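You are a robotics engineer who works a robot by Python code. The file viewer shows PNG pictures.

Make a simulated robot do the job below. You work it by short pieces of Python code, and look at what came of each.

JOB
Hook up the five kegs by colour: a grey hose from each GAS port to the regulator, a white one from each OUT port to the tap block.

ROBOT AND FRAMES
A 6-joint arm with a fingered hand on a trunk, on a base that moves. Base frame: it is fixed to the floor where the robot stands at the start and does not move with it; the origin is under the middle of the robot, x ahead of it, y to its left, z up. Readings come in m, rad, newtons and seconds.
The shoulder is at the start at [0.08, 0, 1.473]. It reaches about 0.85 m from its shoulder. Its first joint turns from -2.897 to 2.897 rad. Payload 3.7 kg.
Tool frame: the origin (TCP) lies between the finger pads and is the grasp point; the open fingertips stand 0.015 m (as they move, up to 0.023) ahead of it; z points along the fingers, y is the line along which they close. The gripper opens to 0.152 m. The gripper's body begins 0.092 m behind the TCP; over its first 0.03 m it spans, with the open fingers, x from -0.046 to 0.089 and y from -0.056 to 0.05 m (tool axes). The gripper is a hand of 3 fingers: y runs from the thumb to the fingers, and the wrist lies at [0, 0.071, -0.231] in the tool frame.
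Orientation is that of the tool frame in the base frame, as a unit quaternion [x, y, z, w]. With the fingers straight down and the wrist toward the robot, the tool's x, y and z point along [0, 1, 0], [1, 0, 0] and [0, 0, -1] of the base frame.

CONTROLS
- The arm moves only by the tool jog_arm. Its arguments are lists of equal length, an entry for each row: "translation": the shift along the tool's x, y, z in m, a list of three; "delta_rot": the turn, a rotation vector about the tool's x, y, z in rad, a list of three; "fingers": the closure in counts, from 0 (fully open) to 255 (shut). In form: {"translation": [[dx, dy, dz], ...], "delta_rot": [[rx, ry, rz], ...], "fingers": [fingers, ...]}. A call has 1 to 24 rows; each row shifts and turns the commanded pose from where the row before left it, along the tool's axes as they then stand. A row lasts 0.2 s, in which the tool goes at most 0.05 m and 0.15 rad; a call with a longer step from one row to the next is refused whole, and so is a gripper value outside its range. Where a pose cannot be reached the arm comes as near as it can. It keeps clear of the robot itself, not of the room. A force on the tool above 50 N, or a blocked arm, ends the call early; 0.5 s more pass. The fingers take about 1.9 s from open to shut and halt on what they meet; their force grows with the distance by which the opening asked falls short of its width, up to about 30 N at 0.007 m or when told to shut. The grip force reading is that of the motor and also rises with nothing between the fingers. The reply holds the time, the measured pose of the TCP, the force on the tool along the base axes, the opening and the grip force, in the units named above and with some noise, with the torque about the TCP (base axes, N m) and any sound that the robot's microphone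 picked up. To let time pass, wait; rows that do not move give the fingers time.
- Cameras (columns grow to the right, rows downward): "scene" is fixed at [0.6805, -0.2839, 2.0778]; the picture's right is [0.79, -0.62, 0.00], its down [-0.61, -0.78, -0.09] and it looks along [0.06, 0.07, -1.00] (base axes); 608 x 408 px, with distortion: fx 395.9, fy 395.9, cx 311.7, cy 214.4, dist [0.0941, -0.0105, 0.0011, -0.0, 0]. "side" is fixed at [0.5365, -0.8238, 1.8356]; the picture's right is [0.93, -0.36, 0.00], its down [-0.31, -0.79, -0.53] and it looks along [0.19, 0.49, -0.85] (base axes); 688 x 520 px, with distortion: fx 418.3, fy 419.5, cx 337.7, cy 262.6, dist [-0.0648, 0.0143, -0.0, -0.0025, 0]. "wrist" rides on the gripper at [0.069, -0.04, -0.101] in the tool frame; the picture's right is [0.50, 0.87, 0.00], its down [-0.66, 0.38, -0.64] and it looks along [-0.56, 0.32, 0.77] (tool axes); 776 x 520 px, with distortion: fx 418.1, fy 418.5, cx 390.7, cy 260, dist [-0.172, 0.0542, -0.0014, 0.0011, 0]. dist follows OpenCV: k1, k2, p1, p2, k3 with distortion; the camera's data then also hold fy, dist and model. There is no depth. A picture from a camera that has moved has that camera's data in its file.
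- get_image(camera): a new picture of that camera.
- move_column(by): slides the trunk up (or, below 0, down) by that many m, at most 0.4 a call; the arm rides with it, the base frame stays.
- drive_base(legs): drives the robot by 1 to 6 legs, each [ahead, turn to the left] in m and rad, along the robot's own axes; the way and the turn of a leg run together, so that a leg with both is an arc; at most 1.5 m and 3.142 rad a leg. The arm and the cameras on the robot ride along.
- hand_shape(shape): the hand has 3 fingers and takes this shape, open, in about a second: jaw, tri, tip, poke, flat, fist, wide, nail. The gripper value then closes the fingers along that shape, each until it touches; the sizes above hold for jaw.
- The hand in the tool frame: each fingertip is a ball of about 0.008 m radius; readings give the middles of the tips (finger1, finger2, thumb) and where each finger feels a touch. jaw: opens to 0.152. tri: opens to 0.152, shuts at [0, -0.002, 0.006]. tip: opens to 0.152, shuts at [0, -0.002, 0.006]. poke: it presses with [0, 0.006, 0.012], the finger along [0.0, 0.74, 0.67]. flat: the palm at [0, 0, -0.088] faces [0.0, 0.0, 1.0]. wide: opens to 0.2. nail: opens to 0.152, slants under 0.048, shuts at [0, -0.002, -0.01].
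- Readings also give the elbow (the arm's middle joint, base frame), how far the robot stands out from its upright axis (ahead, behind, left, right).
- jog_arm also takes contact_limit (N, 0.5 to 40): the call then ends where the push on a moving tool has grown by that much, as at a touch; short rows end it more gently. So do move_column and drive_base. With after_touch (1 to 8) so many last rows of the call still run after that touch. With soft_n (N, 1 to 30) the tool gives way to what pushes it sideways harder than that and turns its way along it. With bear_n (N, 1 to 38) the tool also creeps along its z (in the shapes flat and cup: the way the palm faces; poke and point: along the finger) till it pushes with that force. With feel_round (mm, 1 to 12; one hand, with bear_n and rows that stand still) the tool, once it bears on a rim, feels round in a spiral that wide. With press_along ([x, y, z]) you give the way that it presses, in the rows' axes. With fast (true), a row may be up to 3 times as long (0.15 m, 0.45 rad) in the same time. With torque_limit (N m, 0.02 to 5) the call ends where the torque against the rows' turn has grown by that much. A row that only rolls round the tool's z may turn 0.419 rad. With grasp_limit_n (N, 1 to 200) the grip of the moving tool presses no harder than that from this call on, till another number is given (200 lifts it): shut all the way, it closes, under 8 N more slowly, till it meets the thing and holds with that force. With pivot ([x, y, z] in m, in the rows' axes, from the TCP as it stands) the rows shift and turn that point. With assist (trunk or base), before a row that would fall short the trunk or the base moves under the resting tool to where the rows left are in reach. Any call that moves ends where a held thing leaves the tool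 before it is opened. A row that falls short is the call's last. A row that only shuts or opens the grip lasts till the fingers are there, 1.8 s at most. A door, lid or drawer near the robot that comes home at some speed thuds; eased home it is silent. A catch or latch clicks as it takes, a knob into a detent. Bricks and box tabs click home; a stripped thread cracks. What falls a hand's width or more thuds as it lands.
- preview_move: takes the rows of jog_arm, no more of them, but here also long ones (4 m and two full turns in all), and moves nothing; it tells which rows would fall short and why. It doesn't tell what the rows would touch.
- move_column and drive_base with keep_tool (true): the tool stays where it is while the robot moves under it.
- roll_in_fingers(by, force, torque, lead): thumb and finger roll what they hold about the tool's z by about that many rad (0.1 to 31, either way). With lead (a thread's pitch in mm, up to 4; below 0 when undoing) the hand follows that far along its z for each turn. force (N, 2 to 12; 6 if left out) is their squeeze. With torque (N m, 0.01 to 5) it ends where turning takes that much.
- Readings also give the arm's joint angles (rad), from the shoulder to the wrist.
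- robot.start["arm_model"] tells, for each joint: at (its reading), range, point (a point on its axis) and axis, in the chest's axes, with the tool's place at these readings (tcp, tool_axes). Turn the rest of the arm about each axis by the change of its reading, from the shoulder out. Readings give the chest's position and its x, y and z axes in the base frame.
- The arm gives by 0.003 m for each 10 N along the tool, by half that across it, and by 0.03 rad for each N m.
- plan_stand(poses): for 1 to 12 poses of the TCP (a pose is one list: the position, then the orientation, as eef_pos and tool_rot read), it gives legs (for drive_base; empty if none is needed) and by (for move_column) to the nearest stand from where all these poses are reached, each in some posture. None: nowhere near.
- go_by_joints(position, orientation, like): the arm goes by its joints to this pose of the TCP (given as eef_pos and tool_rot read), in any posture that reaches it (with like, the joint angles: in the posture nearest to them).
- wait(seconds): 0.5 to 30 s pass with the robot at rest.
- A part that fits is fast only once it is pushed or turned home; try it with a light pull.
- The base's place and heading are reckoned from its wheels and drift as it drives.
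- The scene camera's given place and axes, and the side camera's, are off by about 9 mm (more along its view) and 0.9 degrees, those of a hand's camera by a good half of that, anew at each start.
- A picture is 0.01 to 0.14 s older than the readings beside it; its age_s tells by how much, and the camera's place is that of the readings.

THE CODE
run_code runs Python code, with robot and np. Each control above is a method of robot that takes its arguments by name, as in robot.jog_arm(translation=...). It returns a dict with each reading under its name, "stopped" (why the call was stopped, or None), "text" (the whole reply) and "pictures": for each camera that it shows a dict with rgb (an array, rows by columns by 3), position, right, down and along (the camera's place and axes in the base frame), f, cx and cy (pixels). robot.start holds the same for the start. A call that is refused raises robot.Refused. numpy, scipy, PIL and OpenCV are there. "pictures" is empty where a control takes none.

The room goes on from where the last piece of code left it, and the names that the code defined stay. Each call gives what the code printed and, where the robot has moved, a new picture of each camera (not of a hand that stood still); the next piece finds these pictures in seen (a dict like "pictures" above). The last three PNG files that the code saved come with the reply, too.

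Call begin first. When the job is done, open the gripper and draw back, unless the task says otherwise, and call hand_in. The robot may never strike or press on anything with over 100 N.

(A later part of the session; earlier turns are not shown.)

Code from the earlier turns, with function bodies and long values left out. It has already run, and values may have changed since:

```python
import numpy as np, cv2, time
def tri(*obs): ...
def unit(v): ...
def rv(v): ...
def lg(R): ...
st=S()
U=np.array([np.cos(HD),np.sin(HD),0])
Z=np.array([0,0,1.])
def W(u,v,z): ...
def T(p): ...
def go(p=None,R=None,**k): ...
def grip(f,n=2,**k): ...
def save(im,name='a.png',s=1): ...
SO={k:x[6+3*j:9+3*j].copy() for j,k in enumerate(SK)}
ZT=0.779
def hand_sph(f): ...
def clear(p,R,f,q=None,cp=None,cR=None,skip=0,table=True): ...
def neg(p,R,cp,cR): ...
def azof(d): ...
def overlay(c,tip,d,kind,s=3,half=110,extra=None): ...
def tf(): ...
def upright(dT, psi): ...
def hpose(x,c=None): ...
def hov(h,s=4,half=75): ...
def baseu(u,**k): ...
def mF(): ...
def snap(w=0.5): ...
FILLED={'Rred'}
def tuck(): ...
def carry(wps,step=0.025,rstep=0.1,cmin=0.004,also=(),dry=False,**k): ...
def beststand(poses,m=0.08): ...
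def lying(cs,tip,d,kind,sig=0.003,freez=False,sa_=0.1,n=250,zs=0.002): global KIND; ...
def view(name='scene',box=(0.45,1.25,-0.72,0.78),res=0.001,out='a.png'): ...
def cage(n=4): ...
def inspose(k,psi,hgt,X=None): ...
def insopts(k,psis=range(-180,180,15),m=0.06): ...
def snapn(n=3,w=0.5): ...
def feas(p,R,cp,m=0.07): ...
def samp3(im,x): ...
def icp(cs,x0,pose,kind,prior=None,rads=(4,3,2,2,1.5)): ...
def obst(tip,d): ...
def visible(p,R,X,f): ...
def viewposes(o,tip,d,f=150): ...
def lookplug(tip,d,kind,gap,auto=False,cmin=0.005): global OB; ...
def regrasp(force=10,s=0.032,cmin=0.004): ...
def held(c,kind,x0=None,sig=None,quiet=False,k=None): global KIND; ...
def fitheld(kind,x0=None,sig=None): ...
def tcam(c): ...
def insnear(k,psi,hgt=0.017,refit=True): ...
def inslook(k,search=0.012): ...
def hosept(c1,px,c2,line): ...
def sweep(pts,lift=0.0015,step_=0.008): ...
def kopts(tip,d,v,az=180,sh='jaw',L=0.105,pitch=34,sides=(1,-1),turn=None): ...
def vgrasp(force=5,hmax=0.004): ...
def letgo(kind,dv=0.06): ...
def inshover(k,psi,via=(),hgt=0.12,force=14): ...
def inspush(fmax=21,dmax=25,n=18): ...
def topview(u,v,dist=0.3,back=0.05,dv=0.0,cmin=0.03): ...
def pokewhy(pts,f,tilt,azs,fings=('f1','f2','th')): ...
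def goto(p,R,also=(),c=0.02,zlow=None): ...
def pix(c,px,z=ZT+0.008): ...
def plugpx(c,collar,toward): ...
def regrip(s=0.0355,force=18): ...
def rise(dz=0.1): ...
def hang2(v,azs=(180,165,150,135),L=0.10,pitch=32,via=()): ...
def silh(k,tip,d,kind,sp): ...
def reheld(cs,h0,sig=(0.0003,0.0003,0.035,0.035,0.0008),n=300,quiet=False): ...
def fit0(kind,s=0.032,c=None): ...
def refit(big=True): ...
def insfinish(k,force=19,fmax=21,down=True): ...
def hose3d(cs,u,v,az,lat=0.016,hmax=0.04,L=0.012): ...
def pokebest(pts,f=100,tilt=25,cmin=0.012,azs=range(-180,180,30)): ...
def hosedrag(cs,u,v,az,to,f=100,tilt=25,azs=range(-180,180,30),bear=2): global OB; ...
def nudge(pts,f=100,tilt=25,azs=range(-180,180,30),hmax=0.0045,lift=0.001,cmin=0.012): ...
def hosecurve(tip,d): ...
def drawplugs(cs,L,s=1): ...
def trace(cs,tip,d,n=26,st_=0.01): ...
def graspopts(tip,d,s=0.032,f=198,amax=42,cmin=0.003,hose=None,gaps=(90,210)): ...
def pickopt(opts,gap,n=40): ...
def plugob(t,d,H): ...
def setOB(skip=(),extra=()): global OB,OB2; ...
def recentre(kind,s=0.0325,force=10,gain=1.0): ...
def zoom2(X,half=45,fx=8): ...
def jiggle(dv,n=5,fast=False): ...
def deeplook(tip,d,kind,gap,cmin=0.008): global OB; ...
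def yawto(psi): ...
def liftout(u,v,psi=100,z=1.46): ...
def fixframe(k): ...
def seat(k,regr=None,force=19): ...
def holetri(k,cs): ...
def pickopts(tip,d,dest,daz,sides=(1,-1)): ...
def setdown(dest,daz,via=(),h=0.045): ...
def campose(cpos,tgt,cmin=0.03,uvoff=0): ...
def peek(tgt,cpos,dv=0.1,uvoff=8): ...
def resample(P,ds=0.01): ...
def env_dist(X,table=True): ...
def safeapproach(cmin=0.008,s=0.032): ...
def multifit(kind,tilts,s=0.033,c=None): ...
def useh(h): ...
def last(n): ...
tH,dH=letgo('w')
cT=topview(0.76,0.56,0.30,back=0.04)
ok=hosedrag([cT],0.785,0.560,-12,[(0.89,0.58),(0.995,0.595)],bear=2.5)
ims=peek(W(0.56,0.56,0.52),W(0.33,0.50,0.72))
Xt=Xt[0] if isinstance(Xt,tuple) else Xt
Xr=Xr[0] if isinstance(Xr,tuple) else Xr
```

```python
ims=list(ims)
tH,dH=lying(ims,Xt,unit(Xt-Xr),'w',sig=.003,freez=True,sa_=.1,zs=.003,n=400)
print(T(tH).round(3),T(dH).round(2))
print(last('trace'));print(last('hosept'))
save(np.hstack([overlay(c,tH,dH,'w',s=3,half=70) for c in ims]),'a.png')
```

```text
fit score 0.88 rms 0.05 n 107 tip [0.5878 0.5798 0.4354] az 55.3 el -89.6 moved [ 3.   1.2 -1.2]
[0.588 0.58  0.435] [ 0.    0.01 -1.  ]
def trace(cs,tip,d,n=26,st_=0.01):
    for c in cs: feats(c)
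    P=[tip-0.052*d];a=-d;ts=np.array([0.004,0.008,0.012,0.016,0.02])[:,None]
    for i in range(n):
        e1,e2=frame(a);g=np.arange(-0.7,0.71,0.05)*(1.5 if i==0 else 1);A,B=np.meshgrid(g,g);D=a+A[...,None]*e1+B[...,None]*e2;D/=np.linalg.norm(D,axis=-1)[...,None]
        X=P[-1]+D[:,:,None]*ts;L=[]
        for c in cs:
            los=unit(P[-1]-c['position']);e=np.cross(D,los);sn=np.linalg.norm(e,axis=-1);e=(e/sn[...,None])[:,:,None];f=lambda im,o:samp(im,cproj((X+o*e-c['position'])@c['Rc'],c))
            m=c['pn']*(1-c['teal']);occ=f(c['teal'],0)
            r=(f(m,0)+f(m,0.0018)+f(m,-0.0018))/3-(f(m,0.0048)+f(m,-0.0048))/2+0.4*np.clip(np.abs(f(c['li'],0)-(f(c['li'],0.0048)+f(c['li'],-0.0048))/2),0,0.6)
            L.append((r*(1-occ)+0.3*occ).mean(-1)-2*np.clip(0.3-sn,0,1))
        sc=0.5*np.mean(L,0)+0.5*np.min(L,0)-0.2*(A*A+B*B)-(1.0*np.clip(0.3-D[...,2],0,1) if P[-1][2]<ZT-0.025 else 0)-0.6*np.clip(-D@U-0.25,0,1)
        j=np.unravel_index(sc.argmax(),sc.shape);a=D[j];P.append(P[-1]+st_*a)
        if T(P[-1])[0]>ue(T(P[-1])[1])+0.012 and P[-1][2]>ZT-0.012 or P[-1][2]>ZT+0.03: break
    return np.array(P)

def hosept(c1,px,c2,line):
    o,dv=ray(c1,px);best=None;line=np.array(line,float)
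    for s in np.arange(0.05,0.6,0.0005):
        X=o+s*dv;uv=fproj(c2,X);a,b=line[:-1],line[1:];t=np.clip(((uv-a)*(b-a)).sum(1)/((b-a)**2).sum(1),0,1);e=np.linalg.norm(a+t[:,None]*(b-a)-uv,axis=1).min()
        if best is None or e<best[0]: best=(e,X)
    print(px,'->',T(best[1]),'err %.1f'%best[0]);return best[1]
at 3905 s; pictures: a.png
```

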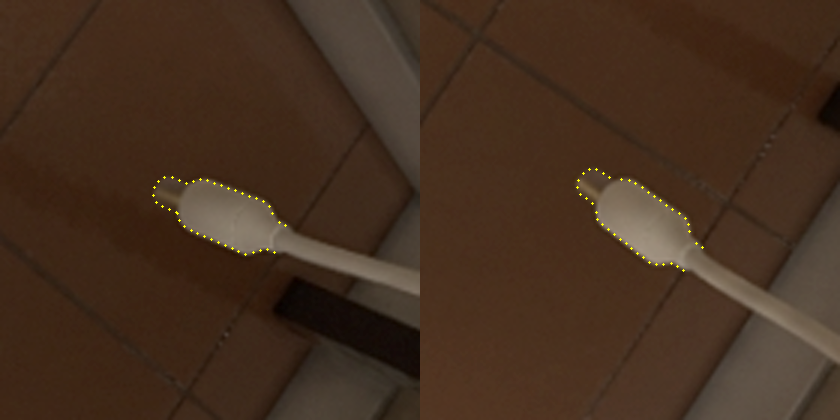

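```python
line2=[(324,283),(375,313),(420,348),(490,403),(557,452),(640,505)]
P=[tH-0.052*dH]+[hosept(ims[0],px,ims[1],line2) for px in [(440,199),(480,217),(550,245),(620,268)]]
P+= [W(0.545,0.575,0.745),W(0.545,0.58,0.775),W(0.565,0.585,0.787)]
HOSE=resample(np.array(P));print(T(HOSE).round(3)[::4] if False else [T(x).round(3).tolist() for x in HOSE[::4]])
G=graspopts(tH,dH,cmin=.008)
print(len(G))
for gap in (90,210): pickopt(G,gap)
```

```text
(440, 199) -> [0.5888 0.5827 0.5406] err 0.1
(480, 217) -> [0.5888 0.5818 0.5785] err 0.1
(550, 245) -> [0.5792 0.5799 0.6367] err 0.0
(620, 268) -> [0.5654 0.5794 0.6825] err 0.2
[[0.588, 0.58, 0.487], [0.589, 0.582, 0.527], [0.589, 0.582, 0.567], [0.584, 0.581, 0.607], [0.576, 0.58, 0.646], [0.565, 0.579, 0.684], [0.552, 0.577, 0.722], [0.545, 0.578, 0.761]]
225
gap 90 a 36 ro 15 gapaz 44 clr 14.8 other 50.0 stand [0.24 0.24 1.12] q [-1.15  0.51  0.6  -0.2  -1.44  0.67]
gap 210 a 25 ro 0 gapaz 14 clr 45.0 other 50.0 stand [0.28 0.24 1.17] q [-1.26  0.31  0.66 -0.92 -1.15 -0.49]
at 3905 s; pictures: none, as the robot has not moved
```

```python
sv=(st.dT.copy(),st.tT.copy())
for nm,dT in (('straight',[0,0,1]),('gap90 tilt20',[0,-0.34,0.94]),('gap210 tilt15',[0.22,0.13,0.97])):
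    st.dT=unit(np.array(dT,float));st.tT=np.array([0,0,0.005])+0.033*st.dT;print(nm);insopts('Tyellow')
st.dT,st.tT=sv
```

```text
straight
psi -180 clr 18.7 kegR [0.36 0.24 1.47] score 0.25 q [ 0.51  0.55  0.7   0.52 -0.69  2.31]
psi -165 clr 10.8 kegR [0.4  0.24 1.47] score 0.24 q [ 0.59  0.44  0.9   0.64 -0.95  2.  ]
psi -150 clr 8.0 kegR [0.4  0.24 1.47] score 0.24 q [ 0.61  0.51  0.77  0.73 -1.08  1.71]
psi -135 clr 10.9 kegR [0.44 0.24 1.47] score 0.23 q [ 0.68  0.44  0.89  0.72 -1.33  1.49]
psi -120 clr 4.4 headR [0.44 0.24 1.47] score 0.23 q [ 0.68  0.53  0.73  0.69 -1.44  1.25]
psi 30 clr 37.3 block [0.47 0.24 1.47] score -0.00 q [ 0.41  0.57  0.67 -0.55 -1.67 -0.88]
psi 45 clr 29.9 kegR [0.44 0.24 1.47] score 0.13 q [ 0.37  0.65  0.49 -0.63 -1.49 -1.  ]
psi 60 clr 18.7 kegR [0.44 0.24 1.47] score 0.23 q [ 0.35  0.53  0.73 -0.7  -1.44 -1.25]
psi 75 clr 10.3 kegB [0.44 0.24 1.47] score 0.23 q [ 0.35  0.44  0.89 -0.72 -1.32 -1.5 ]
psi 90 clr 7.9 kegB [0.4  0.24 1.47] score 0.24 q [ 0.33  0.54  0.72 -0.74 -1.11 -1.62]
psi 105 clr 10.9 kegR [0.4  0.24 1.47] score 0.24 q [ 0.35  0.46  0.87 -0.68 -0.99 -1.91]
psi 120 clr 18.9 kegR [0.36 0.24 1.47] score 0.25 q [ 0.35  0.59  0.63 -0.64 -0.75 -2.08]
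psi 135 clr 30.1 kegR [0.36 0.24 1.47] score 0.25 q [ 0.39  0.53  0.74 -0.42 -0.65 -2.5 ]
psi 150 clr 37.3 block [0.2  0.24 1.22] score -0.15 q [ 0.31  1.13  0.49 -0.16 -0.94 -2.89]
psi 165 clr 29.9 kegR [0.5  0.24 1.47] score 0.22 q [ 0.67  0.08  1.43  0.34 -0.88  2.59]
gap90 tilt20
psi -180 clr 2.8 kegR [0.44 0.24 1.47] score 0.23 q [ 0.5   0.54  0.76  0.2  -1.    2.55]
psi -60 clr 15.3 kegR [0.4  0.24 1.47] score 0.10 q [ 0.46  0.61  0.62  0.19 -1.53  0.54]
psi -45 clr 14.3 kegR [0.4  0.24 1.47] score 0.06 q [ 0.47  0.6   0.64  0.1  -1.58  0.29]
psi -30 clr 18.0 kegR [0.4  0.24 1.47] score 0.04 q [ 0.47  0.6   0.65  0.01 -1.6   0.04]
psi -15 clr 25.6 kegR [0.4  0.24 1.47] score 0.05 q [ 0.48  0.6   0.64 -0.08 -1.59 -0.22]
psi 0 clr 23.2 kegB [0.4  0.24 1.47] score 0.09 q [ 0.49  0.61  0.63 -0.17 -1.55 -0.47]
psi 15 clr 14.7 kegB [0.4  0.24 1.47] score 0.15 q [ 0.49  0.62  0.6  -0.24 -1.48 -0.71]
psi 30 clr 14.5 kegB [0.4  0.24 1.47] score 0.20 q [ 0.5   0.65  0.55 -0.31 -1.39 -0.95]
psi 105 clr 14.2 kegR [0.44 0.24 1.47] score 0.23 q [ 0.54  0.53  0.78 -0.27 -1.06 -2.28]
psi 120 clr 15.3 kegR [0.44 0.24 1.47] score 0.23 q [ 0.53  0.54  0.76 -0.2  -1.   -2.55]
psi 135 clr 19.1 kegR [0.32 0.24 1.32] score 0.08 q [ 0.42  0.96  0.52 -0.13 -1.15 -2.75]
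gap210 tilt15
psi -180 clr 11.1 kegG [0.4  0.24 1.47] score 0.24 q [ 0.7   0.45  0.81  0.89 -0.89  2.05]
psi -165 clr 4.4 kegG [0.44 0.24 1.47] score 0.23 q [ 0.78  0.45  0.82  0.91 -1.15  1.81]
psi -150 clr 13.6 headG [0.47 0.24 1.47] score 0.22 q [ 0.82  0.49  0.74  0.88 -1.36  1.6 ]
psi -135 clr 13.2 kegR [0.5  0.24 1.47] score 0.17 q [ 0.84  0.53  0.67  0.81 -1.54  1.39]
psi 30 clr 26.1 kegR [0.47 0.24 1.47] score 0.00 q [ 0.28  0.49  0.74 -0.72 -1.7  -0.67]
psi 45 clr 21.0 kegR [0.44 0.24 1.47] score 0.18 q [ 0.25  0.49  0.74 -0.81 -1.55 -0.83]
psi 60 clr 15.4 kegR [0.4  0.24 1.47] score 0.24 q [ 0.24  0.55  0.63 -0.88 -1.35 -0.94]
psi 120 clr 2.7 kegB [0.32 0.24 1.47] score 0.26 q [ 0.37  0.53  0.66 -0.73 -0.5  -1.88]
psi 135 clr 22.9 kegB [0.28 0.24 1.42] score 0.24 q [ 0.4   0.6   0.76 -0.23 -0.52 -2.55]
psi 150 clr 23.0 kegB [0.5  0.24 1.47] score 0.12 q [ 0.8   0.02  1.44  0.57 -0.75  2.65]
psi 165 clr 25.8 block [0.36 0.24 1.47] score 0.25 q [ 0.6   0.48  0.75  0.79 -0.62  2.35]
at 3905 s; pictures: none, as the robot has not moved
```

```python
go(st.p-0.03*U,step=0.02) if feas(st.p-0.03*U,st.R,st.cp,0.03) is not None else None
rise(0.11)
print(T(st.p),T(st.cp))
im=deeplook(tH,dH,'w',90,cmin=.008);save(im,'a.png');print(T(st.p),T(st.cp))
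```

```text
[0.4026 0.6123 0.7446] [0.2369 0.2377 1.4711]
gap 90 a 36 ro 15 gapaz 44 clr 14.8 other 50.0 stand [0.28 0.24 1.12] q [-1.25  0.43  0.75 -0.17 -1.52  0.74]
back 0.0 [0.24 0.24 1.12] clr -0.042 hoses 0.007
back 0.03 [0.24 0.24 1.12] clr -0.027 hoses 0.023
back 0.06 [0.24 0.24 1.12] clr 0.003 hoses 0.043
back 0.09 [0.24 0.24 1.12] clr 0.033 hoses 0.070
fit score 0.80 rms 0.27 n 281 tip [0.5876 0.5802 0.4348] az -7.3 el -89.8 moved [-0.2  0.4 -0.6]
[0.56   0.5643 0.4723] [0.2374 0.2375 1.1224]
at 3922 s; pictures: scene, wrist, side, a.png
```

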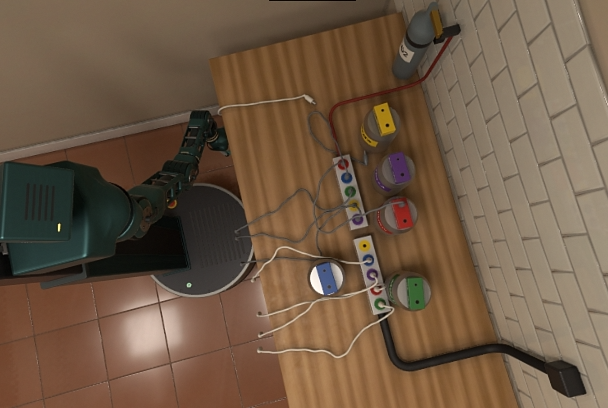

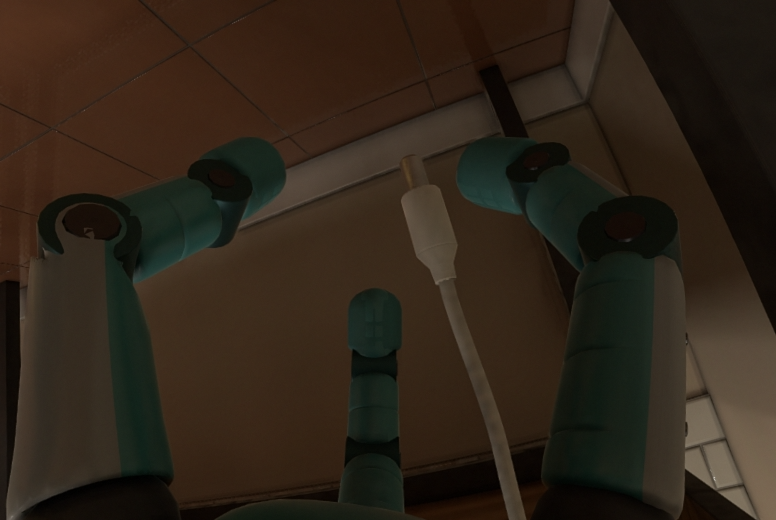

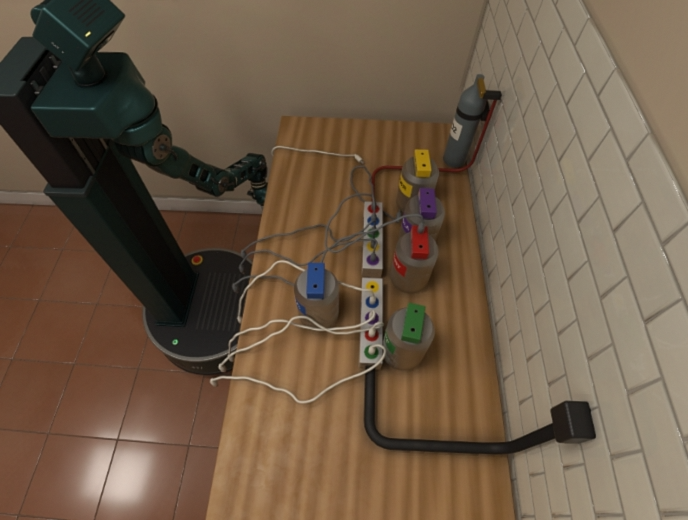

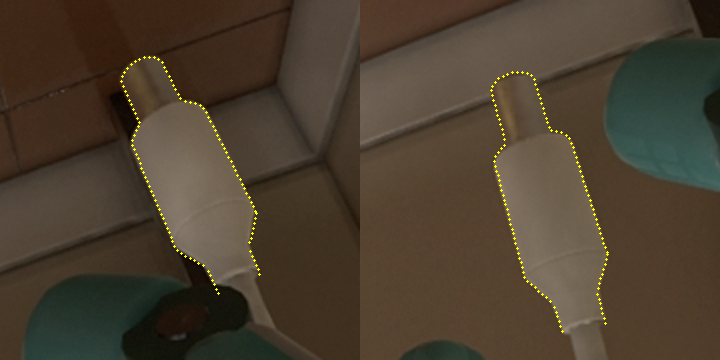

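```python
safeapproach()
ok=regrasp(10,s=.032,cmin=.008);print(ok)
if ok: fit0('w');save(hov(st.h),'a.png')
```

```text
direct clearance 21.1
a 36 ro 15 clr 14.6
  f 255 r [16.6 13.9 11.4] z [5.9 5.4 5.8] open 0.0129 gf 4.8 touch [[0.0087, 0.0064, 0.0064], [-0.0062, 0.0055, 0.0026], [0.003, -0.0057, 0.0074]] F [-0.2 -0.  -0.3]
cage centre [1.9 2.1] R 8.2 gaps [114. 133. 113.] gf 10.1
True
reheld: sc 56.1 rms 0.53 n 145 pin 48 centre 2.7 2.3 tilt 12.8 -18.7 s 29.5 moved [ 0.  0. -0.]
at 3936 s; pictures: scene, wrist, side, a.png
```

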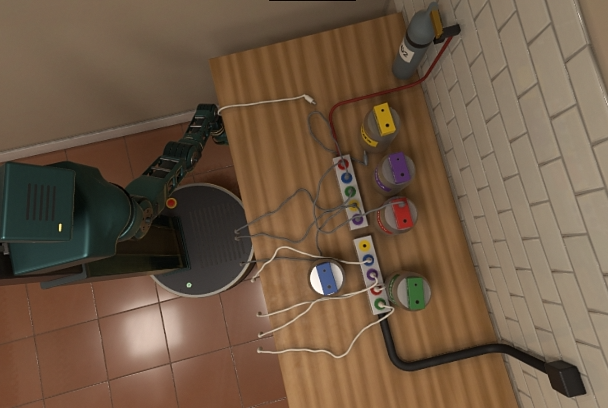

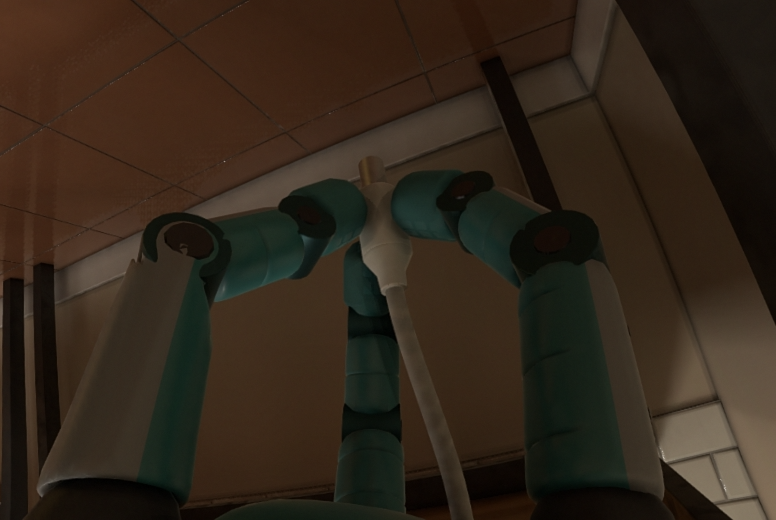

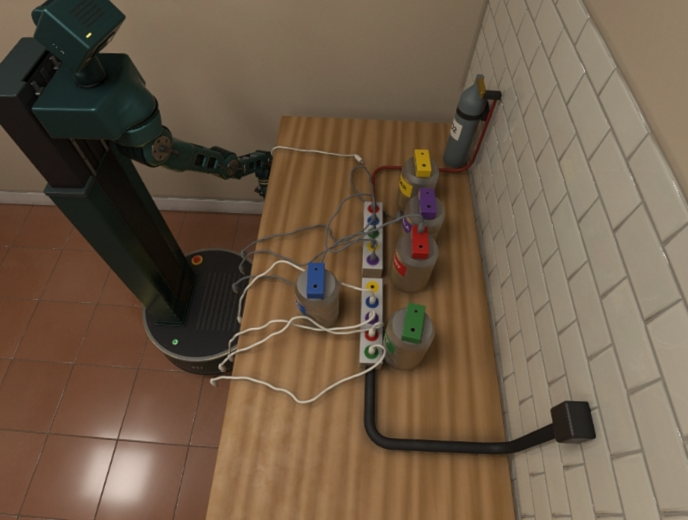

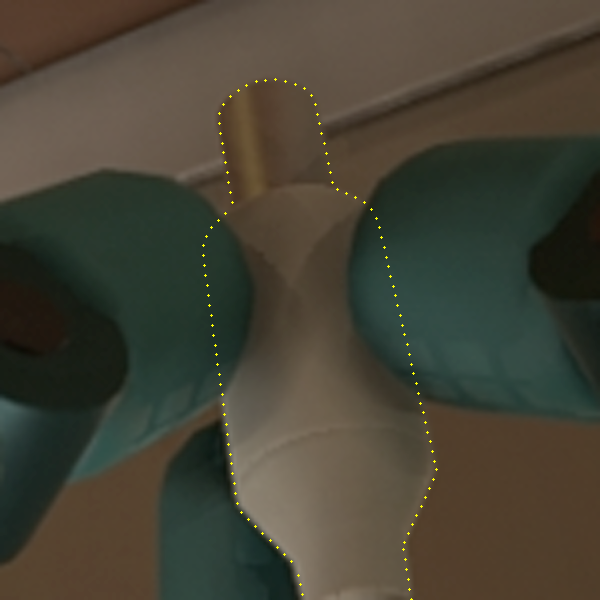

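```python
g=recentre('w',0.033,gain=1.0);save(hov(st.h),'a.png')
```

```text
cage centre [0.7 0.4] R 8.4 gaps [111. 116. 133.] gf 10.3
reheld: sc 64.4 rms 0.50 n 154 pin 52 centre 2.5 0.3 tilt 17.2 -22.4 s 34.1 moved [ 0. -0. -0.]
at 3946 s; pictures: scene, wrist, side, a.png
```

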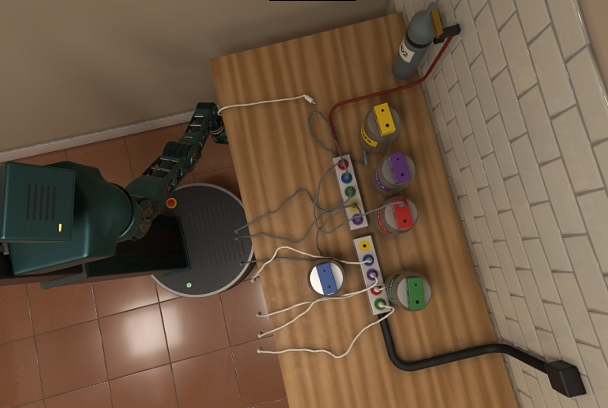

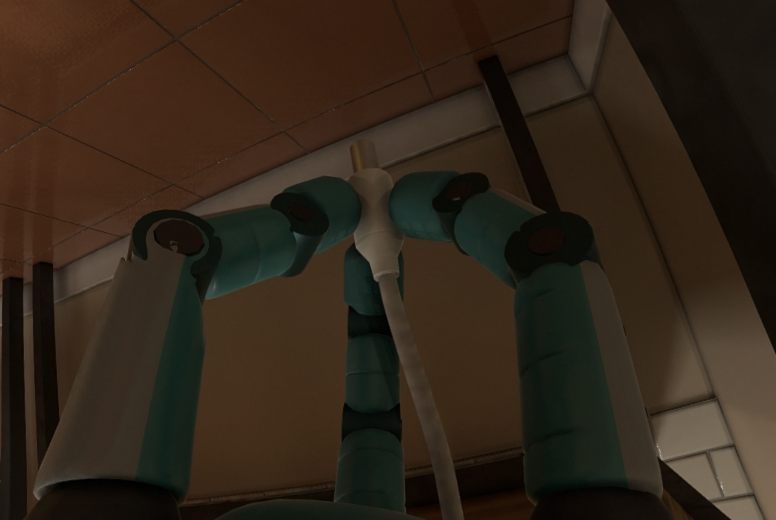

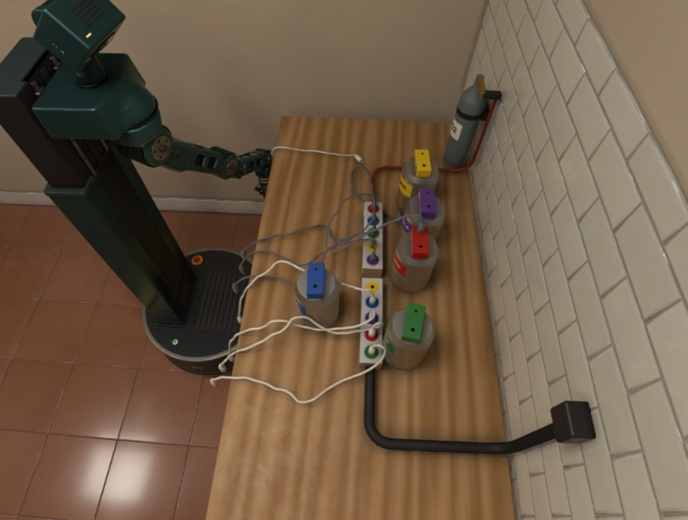

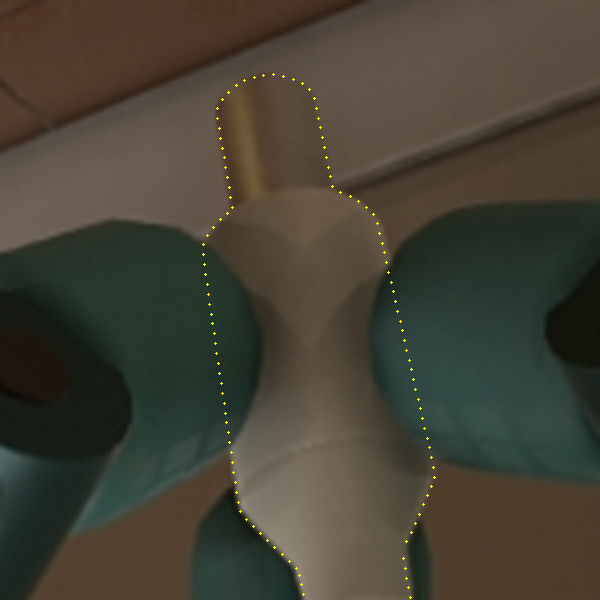

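```python
print(st.dT,st.tT);insopts('Tyellow')
import dis
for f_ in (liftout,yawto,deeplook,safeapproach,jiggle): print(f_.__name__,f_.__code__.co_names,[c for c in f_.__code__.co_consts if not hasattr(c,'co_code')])
print(last('swing'),last('swing_wps'),last('nominal'))
```

```text
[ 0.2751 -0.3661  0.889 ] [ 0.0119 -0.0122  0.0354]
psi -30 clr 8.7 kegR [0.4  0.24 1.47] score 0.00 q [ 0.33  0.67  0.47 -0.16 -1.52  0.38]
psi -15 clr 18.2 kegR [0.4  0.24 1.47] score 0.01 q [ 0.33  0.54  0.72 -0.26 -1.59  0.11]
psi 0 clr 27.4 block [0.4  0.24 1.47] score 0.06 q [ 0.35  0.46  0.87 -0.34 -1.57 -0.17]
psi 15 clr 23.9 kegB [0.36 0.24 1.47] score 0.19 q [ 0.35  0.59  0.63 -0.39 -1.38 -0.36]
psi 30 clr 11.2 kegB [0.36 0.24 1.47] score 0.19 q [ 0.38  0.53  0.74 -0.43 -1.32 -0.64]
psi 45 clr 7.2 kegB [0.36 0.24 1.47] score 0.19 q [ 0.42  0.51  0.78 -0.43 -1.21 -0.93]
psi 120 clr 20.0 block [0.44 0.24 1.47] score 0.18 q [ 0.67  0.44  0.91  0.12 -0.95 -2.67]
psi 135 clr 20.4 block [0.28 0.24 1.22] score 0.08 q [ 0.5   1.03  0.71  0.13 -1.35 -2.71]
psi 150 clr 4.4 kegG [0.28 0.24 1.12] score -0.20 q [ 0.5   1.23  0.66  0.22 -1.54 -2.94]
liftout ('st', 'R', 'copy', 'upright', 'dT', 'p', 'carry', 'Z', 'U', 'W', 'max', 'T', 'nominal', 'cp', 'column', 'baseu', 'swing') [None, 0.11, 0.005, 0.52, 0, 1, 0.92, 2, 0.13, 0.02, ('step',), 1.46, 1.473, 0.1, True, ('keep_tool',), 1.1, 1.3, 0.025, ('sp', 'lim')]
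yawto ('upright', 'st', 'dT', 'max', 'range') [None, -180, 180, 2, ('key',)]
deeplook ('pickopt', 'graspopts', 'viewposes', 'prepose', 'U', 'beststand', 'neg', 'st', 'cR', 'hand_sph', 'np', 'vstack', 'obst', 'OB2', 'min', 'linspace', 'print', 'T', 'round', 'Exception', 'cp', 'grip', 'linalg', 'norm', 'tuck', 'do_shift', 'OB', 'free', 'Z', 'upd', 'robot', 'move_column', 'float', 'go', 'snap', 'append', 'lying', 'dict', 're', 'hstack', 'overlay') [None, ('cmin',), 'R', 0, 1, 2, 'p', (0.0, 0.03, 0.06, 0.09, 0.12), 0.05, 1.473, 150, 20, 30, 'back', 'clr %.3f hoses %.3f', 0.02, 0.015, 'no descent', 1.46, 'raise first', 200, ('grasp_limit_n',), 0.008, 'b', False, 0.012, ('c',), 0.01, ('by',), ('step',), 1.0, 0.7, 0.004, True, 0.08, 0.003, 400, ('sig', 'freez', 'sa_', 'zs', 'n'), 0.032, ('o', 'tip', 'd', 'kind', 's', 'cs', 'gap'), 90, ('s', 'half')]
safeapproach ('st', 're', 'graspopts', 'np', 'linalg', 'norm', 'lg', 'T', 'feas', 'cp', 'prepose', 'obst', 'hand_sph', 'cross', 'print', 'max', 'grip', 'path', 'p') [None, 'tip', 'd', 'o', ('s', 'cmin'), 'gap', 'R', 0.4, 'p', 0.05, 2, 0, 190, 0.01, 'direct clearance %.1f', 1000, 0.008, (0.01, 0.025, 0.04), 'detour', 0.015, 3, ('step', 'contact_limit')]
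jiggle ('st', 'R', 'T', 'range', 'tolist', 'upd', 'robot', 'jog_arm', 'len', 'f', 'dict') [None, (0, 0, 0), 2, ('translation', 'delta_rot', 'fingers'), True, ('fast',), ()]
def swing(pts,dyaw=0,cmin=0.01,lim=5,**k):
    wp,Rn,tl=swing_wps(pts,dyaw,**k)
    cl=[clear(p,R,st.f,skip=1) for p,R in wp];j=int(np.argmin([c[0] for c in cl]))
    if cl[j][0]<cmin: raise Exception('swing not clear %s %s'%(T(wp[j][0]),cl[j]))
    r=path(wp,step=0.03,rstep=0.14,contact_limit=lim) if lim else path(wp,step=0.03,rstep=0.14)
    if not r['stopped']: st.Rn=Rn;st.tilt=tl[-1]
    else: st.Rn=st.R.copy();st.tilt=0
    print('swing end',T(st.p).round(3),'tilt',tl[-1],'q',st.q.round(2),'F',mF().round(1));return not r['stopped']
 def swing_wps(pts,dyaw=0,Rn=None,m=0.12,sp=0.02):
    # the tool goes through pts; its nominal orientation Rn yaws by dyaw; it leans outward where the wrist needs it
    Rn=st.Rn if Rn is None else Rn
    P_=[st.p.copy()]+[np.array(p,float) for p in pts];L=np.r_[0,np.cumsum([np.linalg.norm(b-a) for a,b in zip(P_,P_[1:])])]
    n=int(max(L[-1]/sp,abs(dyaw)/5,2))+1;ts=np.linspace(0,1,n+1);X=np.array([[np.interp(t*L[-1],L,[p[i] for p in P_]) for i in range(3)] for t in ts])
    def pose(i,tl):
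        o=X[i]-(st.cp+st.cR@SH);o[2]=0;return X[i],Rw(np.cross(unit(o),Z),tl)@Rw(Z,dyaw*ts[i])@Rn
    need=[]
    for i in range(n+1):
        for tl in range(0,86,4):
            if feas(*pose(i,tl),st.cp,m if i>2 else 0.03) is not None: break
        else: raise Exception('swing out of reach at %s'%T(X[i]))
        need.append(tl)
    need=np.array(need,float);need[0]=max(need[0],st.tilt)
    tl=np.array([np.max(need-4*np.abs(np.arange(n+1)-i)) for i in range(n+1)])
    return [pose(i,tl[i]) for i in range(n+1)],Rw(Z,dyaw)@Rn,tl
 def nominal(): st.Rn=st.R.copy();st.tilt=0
at 3946 s; pictures: none, as the robot has not moved
```

```python
def nbclear(k,psi,hgt=-0.018,f=222):
    p,R=inspose(k,psi,hgt);H=hand_sph(f);X=p+H[:,:3]@R.T;out=[]
    for kk in FILLED:
        if np.linalg.norm(SO[kk]-SO[k])>0.2: continue
        P=np.array([SO[kk]+h*Z for h in np.linspace(0,0.036,7)]);r=np.array([.008]*5+[.006,.004])
        out.append((round(1000*(np.linalg.norm(X[:,None]-P[None],axis=2)-H[:,3:4]-r[None]).min(),1),kk))
    return sorted(out)[:2]
for psi in (0,15,30,105,112,120,128,135): print(psi,nbclear('Tyellow',psi),'env %.1f %s'%(1000*clear(*inspose('Tyellow',psi,-0.016),222,skip=1)[0],clear(*inspose('Tyellow',psi,-0.016),222,skip=1)[1]))
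sv=(st.dT.copy(),st.tT.copy())
st.dT=unit(np.array([np.tan(np.radians(5.5)),np.tan(np.radians(-11.3)),1]));st.tT=np.array([0.0015,0.002,0.005])+0.0335*st.dT
F_=set(FILLED);FILLED.discard('Tblue');print('last time',nbclear('Tblue',-135));FILLED.add('Tblue')
st.dT,st.tT=sv
```

```text
0 [(np.float64(10.1), 'Tblue'), (np.float64(23.1), 'Rpurple')] env 27.4 block
15 [(np.float64(13.3), 'Tblue'), (np.float64(20.6), 'Rpurple')] env 23.9 kegB
30 [(np.float64(17.9), 'Tblue'), (np.float64(26.3), 'Rpurple')] env 11.2 kegB
105 [(np.float64(-10.9), 'Tblue'), (np.float64(11.0), 'Tpurple')] env -10.0 kegB
112 [(np.float64(-6.2), 'Tblue'), (np.float64(14.8), 'Tpurple')] env 6.1 kegB
120 [(np.float64(-0.2), 'Tblue'), (np.float64(20.9), 'Tpurple')] env 20.0 block
128 [(np.float64(6.0), 'Tblue'), (np.float64(28.3), 'Tpurple')] env 20.0 block
135 [(np.float64(10.4), 'Tblue'), (np.float64(30.2), 'Tred')] env 20.4 block
last time [(np.float64(5.5), 'Tpurple'), (np.float64(42.8), 'Tred')]
at 3946 s; pictures: none, as the robot has not moved
```

```python
HOSE=None
R0=st.R.copy();print(azof(R0[:,1]),T(st.p))
R1=upright(st.dT,60)
ok=carry([(W(0.47,0.56,0.49),R0),(W(0.44,0.56,0.62),R0),(W(0.45,0.56,0.80),R1),(W(0.52,0.56,0.93),R1)],step=0.02)
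print(ok,T(st.p),T(st.cp));tf();snap(0.5);refit();save(hov(st.h),'b.png')
```

```text
42.55306491412097 [0.5854 0.5833 0.4736]
  stand -> [0.122 0.239 1.17 ]
  stand -> [0.159 0.24  1.27 ]
  stand -> [0.083 0.24  1.322]
  stand -> [0.119 0.239 1.419]
  stand -> [0.04  0.242 1.472]
True [0.5205 0.5583 0.9304] [0.0402 0.2417 1.4721]
  f 255 r [13.9 13.3 12.5] z [5.4 6.9 5.8] open 0.0122 gf 7.0 touch [[0.008, 0.0045, 0.0057], [-0.0059, 0.0047, 0.003], [0.0017, -0.0082, 0.0072]] F [ 0.1 -0.3 -1.4]
reheld: sc 58.0 rms 0.40 n 130 pin 46 centre 0.4 1.6 tilt 12.5 -17.9 s 37.1 moved [-0.  0.  0.]
at 3979 s; pictures: scene, wrist, side, b.png
```

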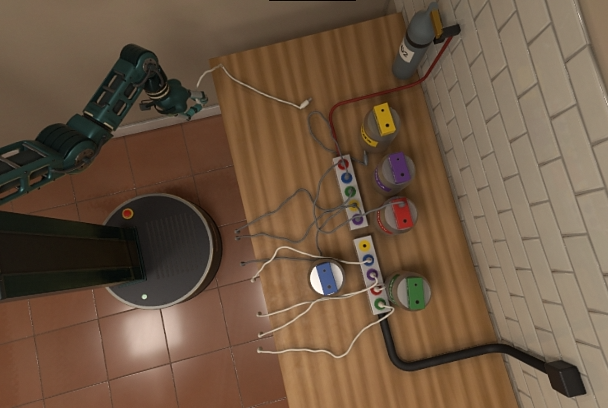

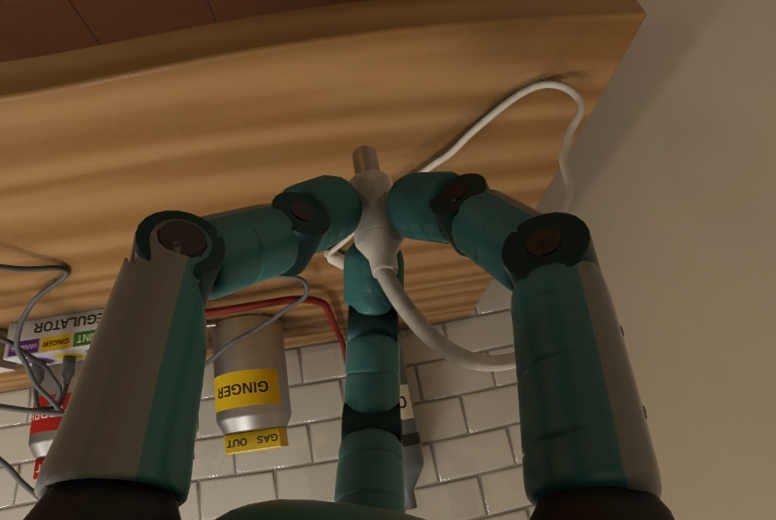

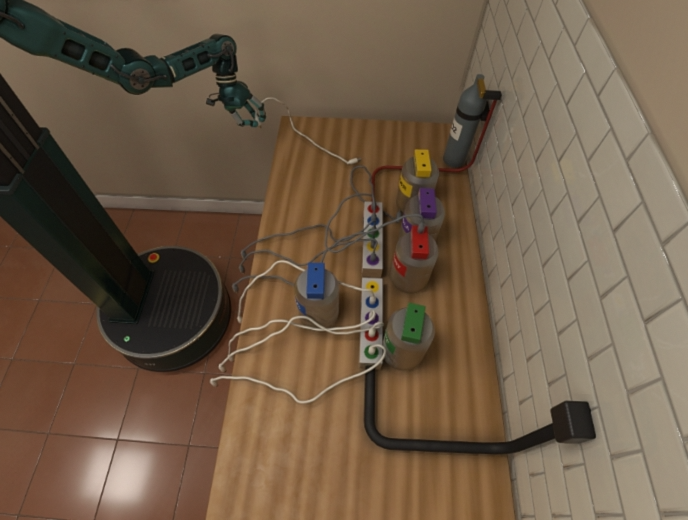

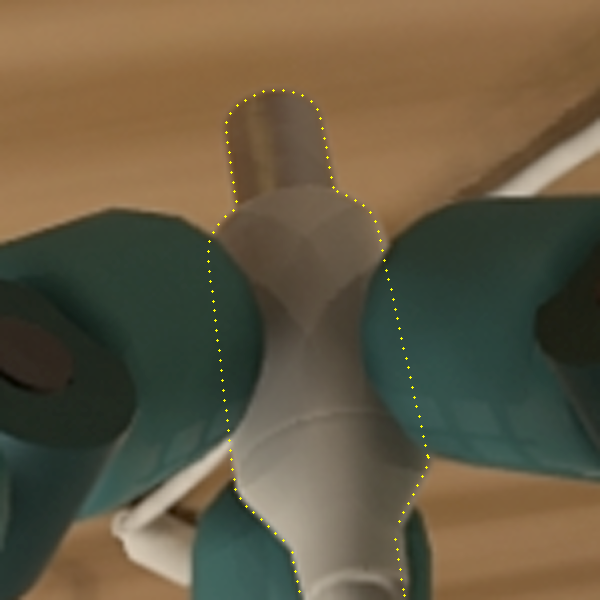

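```python
cage();grip(255,3,grasp_limit_n=11);cage();tf();refit();save(hov(st.h),'b.png')
print(last('reheld'),last('hpose'),last('prof'))
```

```text
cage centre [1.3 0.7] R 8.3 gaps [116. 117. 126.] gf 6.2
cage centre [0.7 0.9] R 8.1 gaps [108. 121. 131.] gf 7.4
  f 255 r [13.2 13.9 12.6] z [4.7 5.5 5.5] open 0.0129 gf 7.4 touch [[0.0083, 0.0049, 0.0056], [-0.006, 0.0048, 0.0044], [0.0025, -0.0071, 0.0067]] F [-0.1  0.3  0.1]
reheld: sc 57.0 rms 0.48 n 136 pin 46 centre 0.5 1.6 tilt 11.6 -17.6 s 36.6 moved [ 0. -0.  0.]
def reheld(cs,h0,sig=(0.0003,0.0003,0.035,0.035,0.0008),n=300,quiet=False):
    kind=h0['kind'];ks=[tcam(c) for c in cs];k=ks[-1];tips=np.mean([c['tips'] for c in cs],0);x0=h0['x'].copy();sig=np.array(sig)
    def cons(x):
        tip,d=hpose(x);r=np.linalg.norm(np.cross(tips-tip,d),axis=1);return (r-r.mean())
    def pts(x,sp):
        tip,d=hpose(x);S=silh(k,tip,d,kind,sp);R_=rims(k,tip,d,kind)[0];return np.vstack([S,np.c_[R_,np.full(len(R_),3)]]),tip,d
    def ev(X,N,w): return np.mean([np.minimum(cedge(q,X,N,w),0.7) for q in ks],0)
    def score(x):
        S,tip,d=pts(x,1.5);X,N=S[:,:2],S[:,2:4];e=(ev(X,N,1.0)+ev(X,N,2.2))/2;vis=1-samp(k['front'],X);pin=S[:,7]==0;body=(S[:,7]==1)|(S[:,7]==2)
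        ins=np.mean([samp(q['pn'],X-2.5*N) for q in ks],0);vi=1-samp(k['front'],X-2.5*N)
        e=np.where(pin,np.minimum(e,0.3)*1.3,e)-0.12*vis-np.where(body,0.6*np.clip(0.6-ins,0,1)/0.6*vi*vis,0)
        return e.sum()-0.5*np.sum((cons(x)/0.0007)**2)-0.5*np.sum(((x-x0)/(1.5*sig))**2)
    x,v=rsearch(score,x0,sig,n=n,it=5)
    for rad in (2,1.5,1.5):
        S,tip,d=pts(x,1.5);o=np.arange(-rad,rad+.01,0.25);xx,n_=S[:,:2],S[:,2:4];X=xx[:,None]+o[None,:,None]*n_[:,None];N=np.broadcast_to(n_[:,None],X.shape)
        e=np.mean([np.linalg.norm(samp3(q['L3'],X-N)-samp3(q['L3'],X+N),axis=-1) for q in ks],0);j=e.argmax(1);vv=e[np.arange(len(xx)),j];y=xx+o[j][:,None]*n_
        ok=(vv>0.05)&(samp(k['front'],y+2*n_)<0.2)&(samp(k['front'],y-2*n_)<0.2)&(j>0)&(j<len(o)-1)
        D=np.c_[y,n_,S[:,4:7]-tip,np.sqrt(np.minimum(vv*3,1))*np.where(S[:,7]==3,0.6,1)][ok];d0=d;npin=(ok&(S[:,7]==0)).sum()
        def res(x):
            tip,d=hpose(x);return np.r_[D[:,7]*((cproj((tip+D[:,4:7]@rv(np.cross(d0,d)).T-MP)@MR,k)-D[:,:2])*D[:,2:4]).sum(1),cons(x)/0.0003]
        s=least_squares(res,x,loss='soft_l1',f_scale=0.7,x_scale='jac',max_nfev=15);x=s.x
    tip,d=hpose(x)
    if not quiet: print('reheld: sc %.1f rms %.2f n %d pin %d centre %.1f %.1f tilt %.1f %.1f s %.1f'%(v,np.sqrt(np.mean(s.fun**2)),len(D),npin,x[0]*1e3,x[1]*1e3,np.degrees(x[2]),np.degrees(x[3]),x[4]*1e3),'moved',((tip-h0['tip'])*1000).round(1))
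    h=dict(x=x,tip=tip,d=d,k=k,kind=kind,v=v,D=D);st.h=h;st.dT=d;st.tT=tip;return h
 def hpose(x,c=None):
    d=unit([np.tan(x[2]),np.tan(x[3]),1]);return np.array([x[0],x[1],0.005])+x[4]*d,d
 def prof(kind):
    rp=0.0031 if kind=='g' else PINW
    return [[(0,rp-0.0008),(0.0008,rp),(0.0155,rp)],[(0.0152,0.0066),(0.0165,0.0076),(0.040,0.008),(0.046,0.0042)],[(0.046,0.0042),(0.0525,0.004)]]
at 3985 s; pictures: scene, wrist, side, b.png
```

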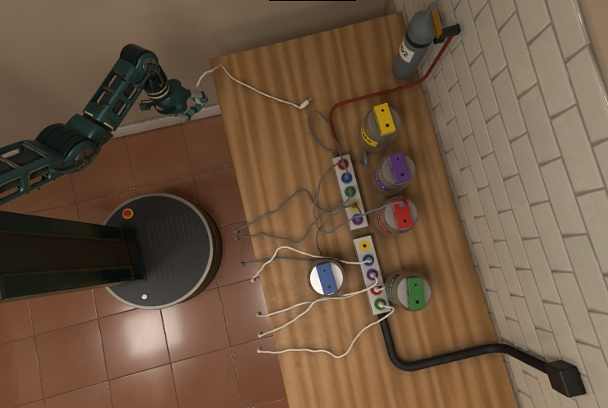

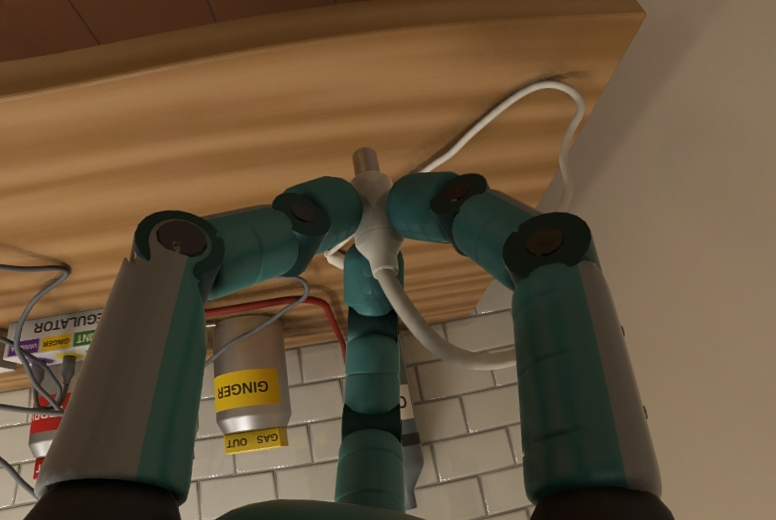

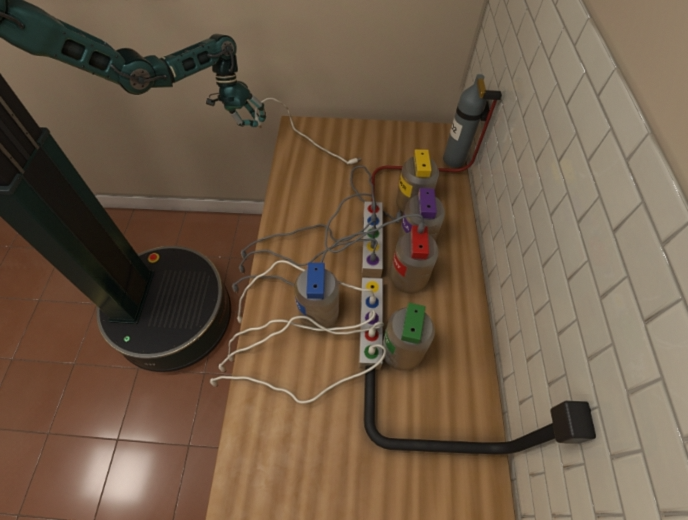

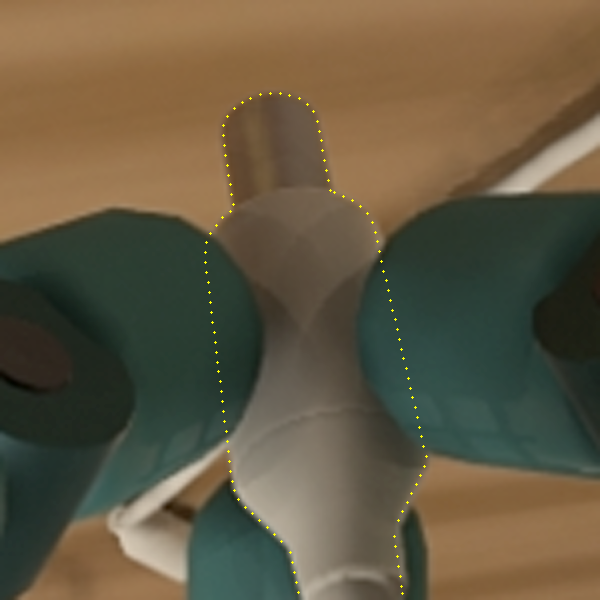

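```python
def standpose(u,v,psi,h=0.0,dT=None,tT=None):
    dT=st.dT if dT is None else dT;tT=st.tT if tT is None else tT
    R=upright(dT,psi);return W(u,v,ZT+h)-R@tT,R
d2=unit(np.array([0.03,-0.06,1.]));t2=np.array([0,-0.0005,0.005])+0.0322*d2
for psi in (45,60,75,90,105):
    A=standpose(0.65,0.50,psi);B=standpose(0.65,0.50,psi,0,d2,t2)
    b=beststand([A,B,(A[0]+0.05*Z,A[1])],0.08)
    print(psi,None if b is None else (round(b[0],2),T(b[1]).round(2),neg(*A,b[1],st.cR).round(2),neg(*B,b[1],st.cR).round(2)),clear(*A,222,skip=1)[:2])
for f_ in (210,216,220,224): 
    H=hand_sph(f_);print(f_,H[np.argsort(-H[:,2])[:3]].round(4).tolist())
```

```text
45 None (np.float64(0.04171580171571458), 'table')
60 None (np.float64(0.04171580171571458), 'table')
75 (np.float64(0.03), array([0.32, 0.24, 1.47]), array([-0.94,  0.16,  1.21, -0.3 , -1.69, -0.27]), array([-0.9 ,  0.46,  0.73, -0.27, -1.76, -0.38])) (np.float64(0.04171580171571458), 'table')
90 (np.float64(0.17), array([0.28, 0.24, 1.47]), array([-0.83,  0.22,  1.14, -0.39, -1.55, -0.61]), array([-0.86,  0.56,  0.54, -0.43, -1.59, -0.61])) (np.float64(0.04171580171571458), 'table')
105 (np.float64(0.23), array([0.28, 0.24, 1.47]), array([-0.8 ,  0.19,  1.17, -0.43, -1.45, -0.87]), array([-0.88,  0.47,  0.69, -0.53, -1.55, -0.84])) (np.float64(0.04171580171571458), 'table')
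210 [[0.0198, 0.0115, 0.006, 0.0095], [-0.0198, 0.0115, 0.006, 0.0095], [-0.0, -0.0229, 0.006, 0.0095]]
216 [[0.0183, 0.0106, 0.006, 0.0095], [-0.0183, 0.0106, 0.006, 0.0095], [-0.0, -0.0211, 0.006, 0.0095]]
220 [[0.0173, 0.01, 0.006, 0.0095], [-0.0173, 0.01, 0.006, 0.0095], [-0.0, -0.0199, 0.006, 0.0095]]
224 [[0.0162, 0.0094, 0.006, 0.0095], [-0.0162, 0.0094, 0.006, 0.0095], [-0.0, -0.0187, 0.006, 0.0095]]
at 3985 s; pictures: none, as the robot has not moved
```

```python
psi=100
A=standpose(0.65,0.50,psi,0.012);B=standpose(0.65,0.50,psi,0,d2,t2)
ok=carry([(W(0.60,0.52,0.92),upright(st.dT,80)),A],step=0.02,also=[B]);print(ok)
refit(False);A=standpose(0.65,0.50,psi,0.008);go(*A,step=0.005);snap()
st.F0=mF()
r=go(A[0]-0.014*Z,A[1],step=0.001,contact_limit=1.5);snap();tipw=st.p+st.R@st.tT;print('tip',T(tipw).round(4),(mF()-st.F0).round(1))
```

```text
stand -> [0.08  0.241 1.473]
  stand -> [0.237 0.239 1.472]
  stand -> [0.278 0.237 1.473]
True
reheld: sc 54.9 rms 0.48 n 123 pin 32 centre 0.3 1.6 tilt 10.0 -15.4 s 36.9 moved [-1.1  1.1  0.8]
STOPPED: stopped in row 11: the force on the tool changed by as much as was asked; t
tip [0.6495 0.4991 0.7789] [-0.1  0.5  1.3]
at 4002 s; pictures: scene, wrist, side
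```

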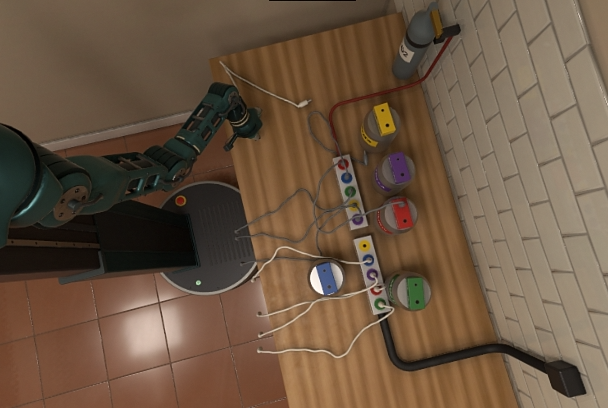

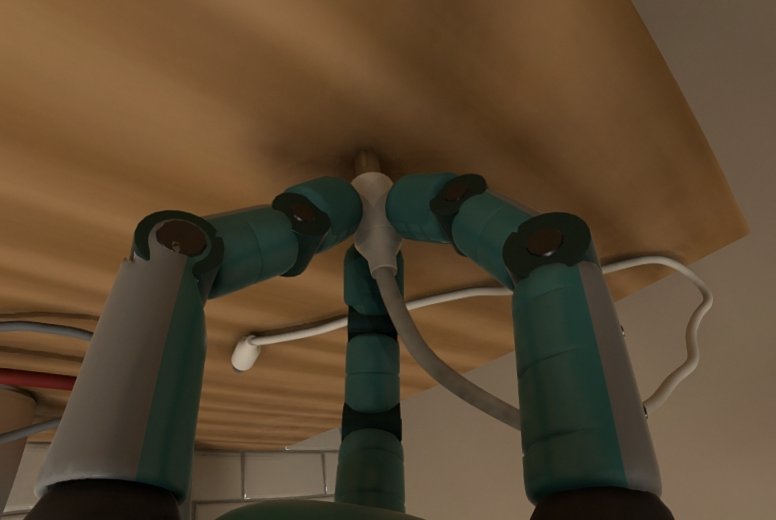

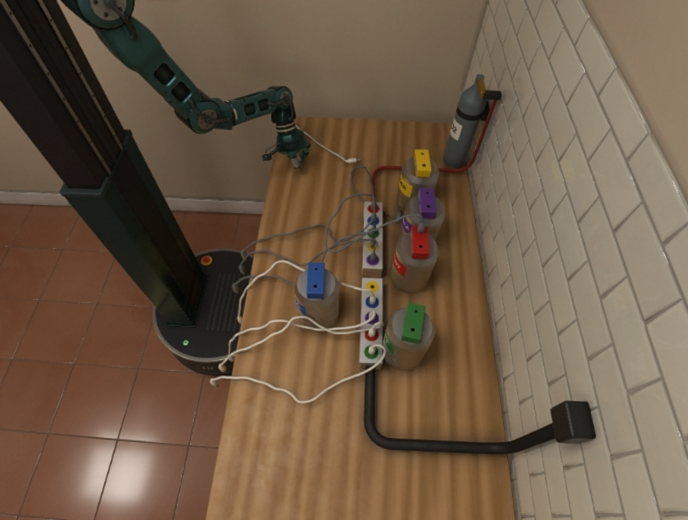

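```python
grip(255,3,grasp_limit_n=2.5);tf()
RB=upright(d2,psi);pB=tipw-RB@t2-0.0005*Z
p_,R_=st.p.copy(),st.R.copy()
for a in (0.34,0.67,1.0):
    Ra=R_@rv(a*lg(R_.T@RB));pa=p_+(pB-p_)*a
    r=go(pa,Ra,step=0.001,rstep=0.03,contact_limit=9);print(a,(mF()-st.F0).round(1),r['stopped'])
snap();grip(255,3,grasp_limit_n=10);cage()
go(st.p+0.02*Z,step=0.004);
c=snapn();tips=c['tips'];x0=np.array([0,0,0.03,-0.06,0.033]);t_,d_=hpose(x0)
st.h=dict(x=x0,tip=t_,d=d_,kind='w');refit();save(hov(st.h),'b.png');cage()
```

```text
f 255 r [14.6 13.9 14.8] z [6.4 6.  4.2] open 0.0138 gf 2.1 touch [[0.0077, 0.005, 0.0061], [-0.0066, 0.0044, 0.0054], [0.0017, -0.0071, 0.0067]] F [-0.   0.2  1.1]
0.34 [-0.5  0.3  3.4] None
0.67 [-0.5 -0.2  3.9] None
1.0 [-0.8  0.2  5. ] None
cage centre [1.5 0.8] R 7.5 gaps [118. 119. 123.] gf 10.4
reheld: sc 64.5 rms 0.53 n 127 pin 33 centre 1.9 0.4 tilt 0.4 -5.4 s 30.1 moved [ 0. -0.  0.]
cage centre [1.4 0.7] R 7.6 gaps [121. 113. 126.] gf 9.4
at 4015 s; pictures: scene, wrist, side, b.png
```

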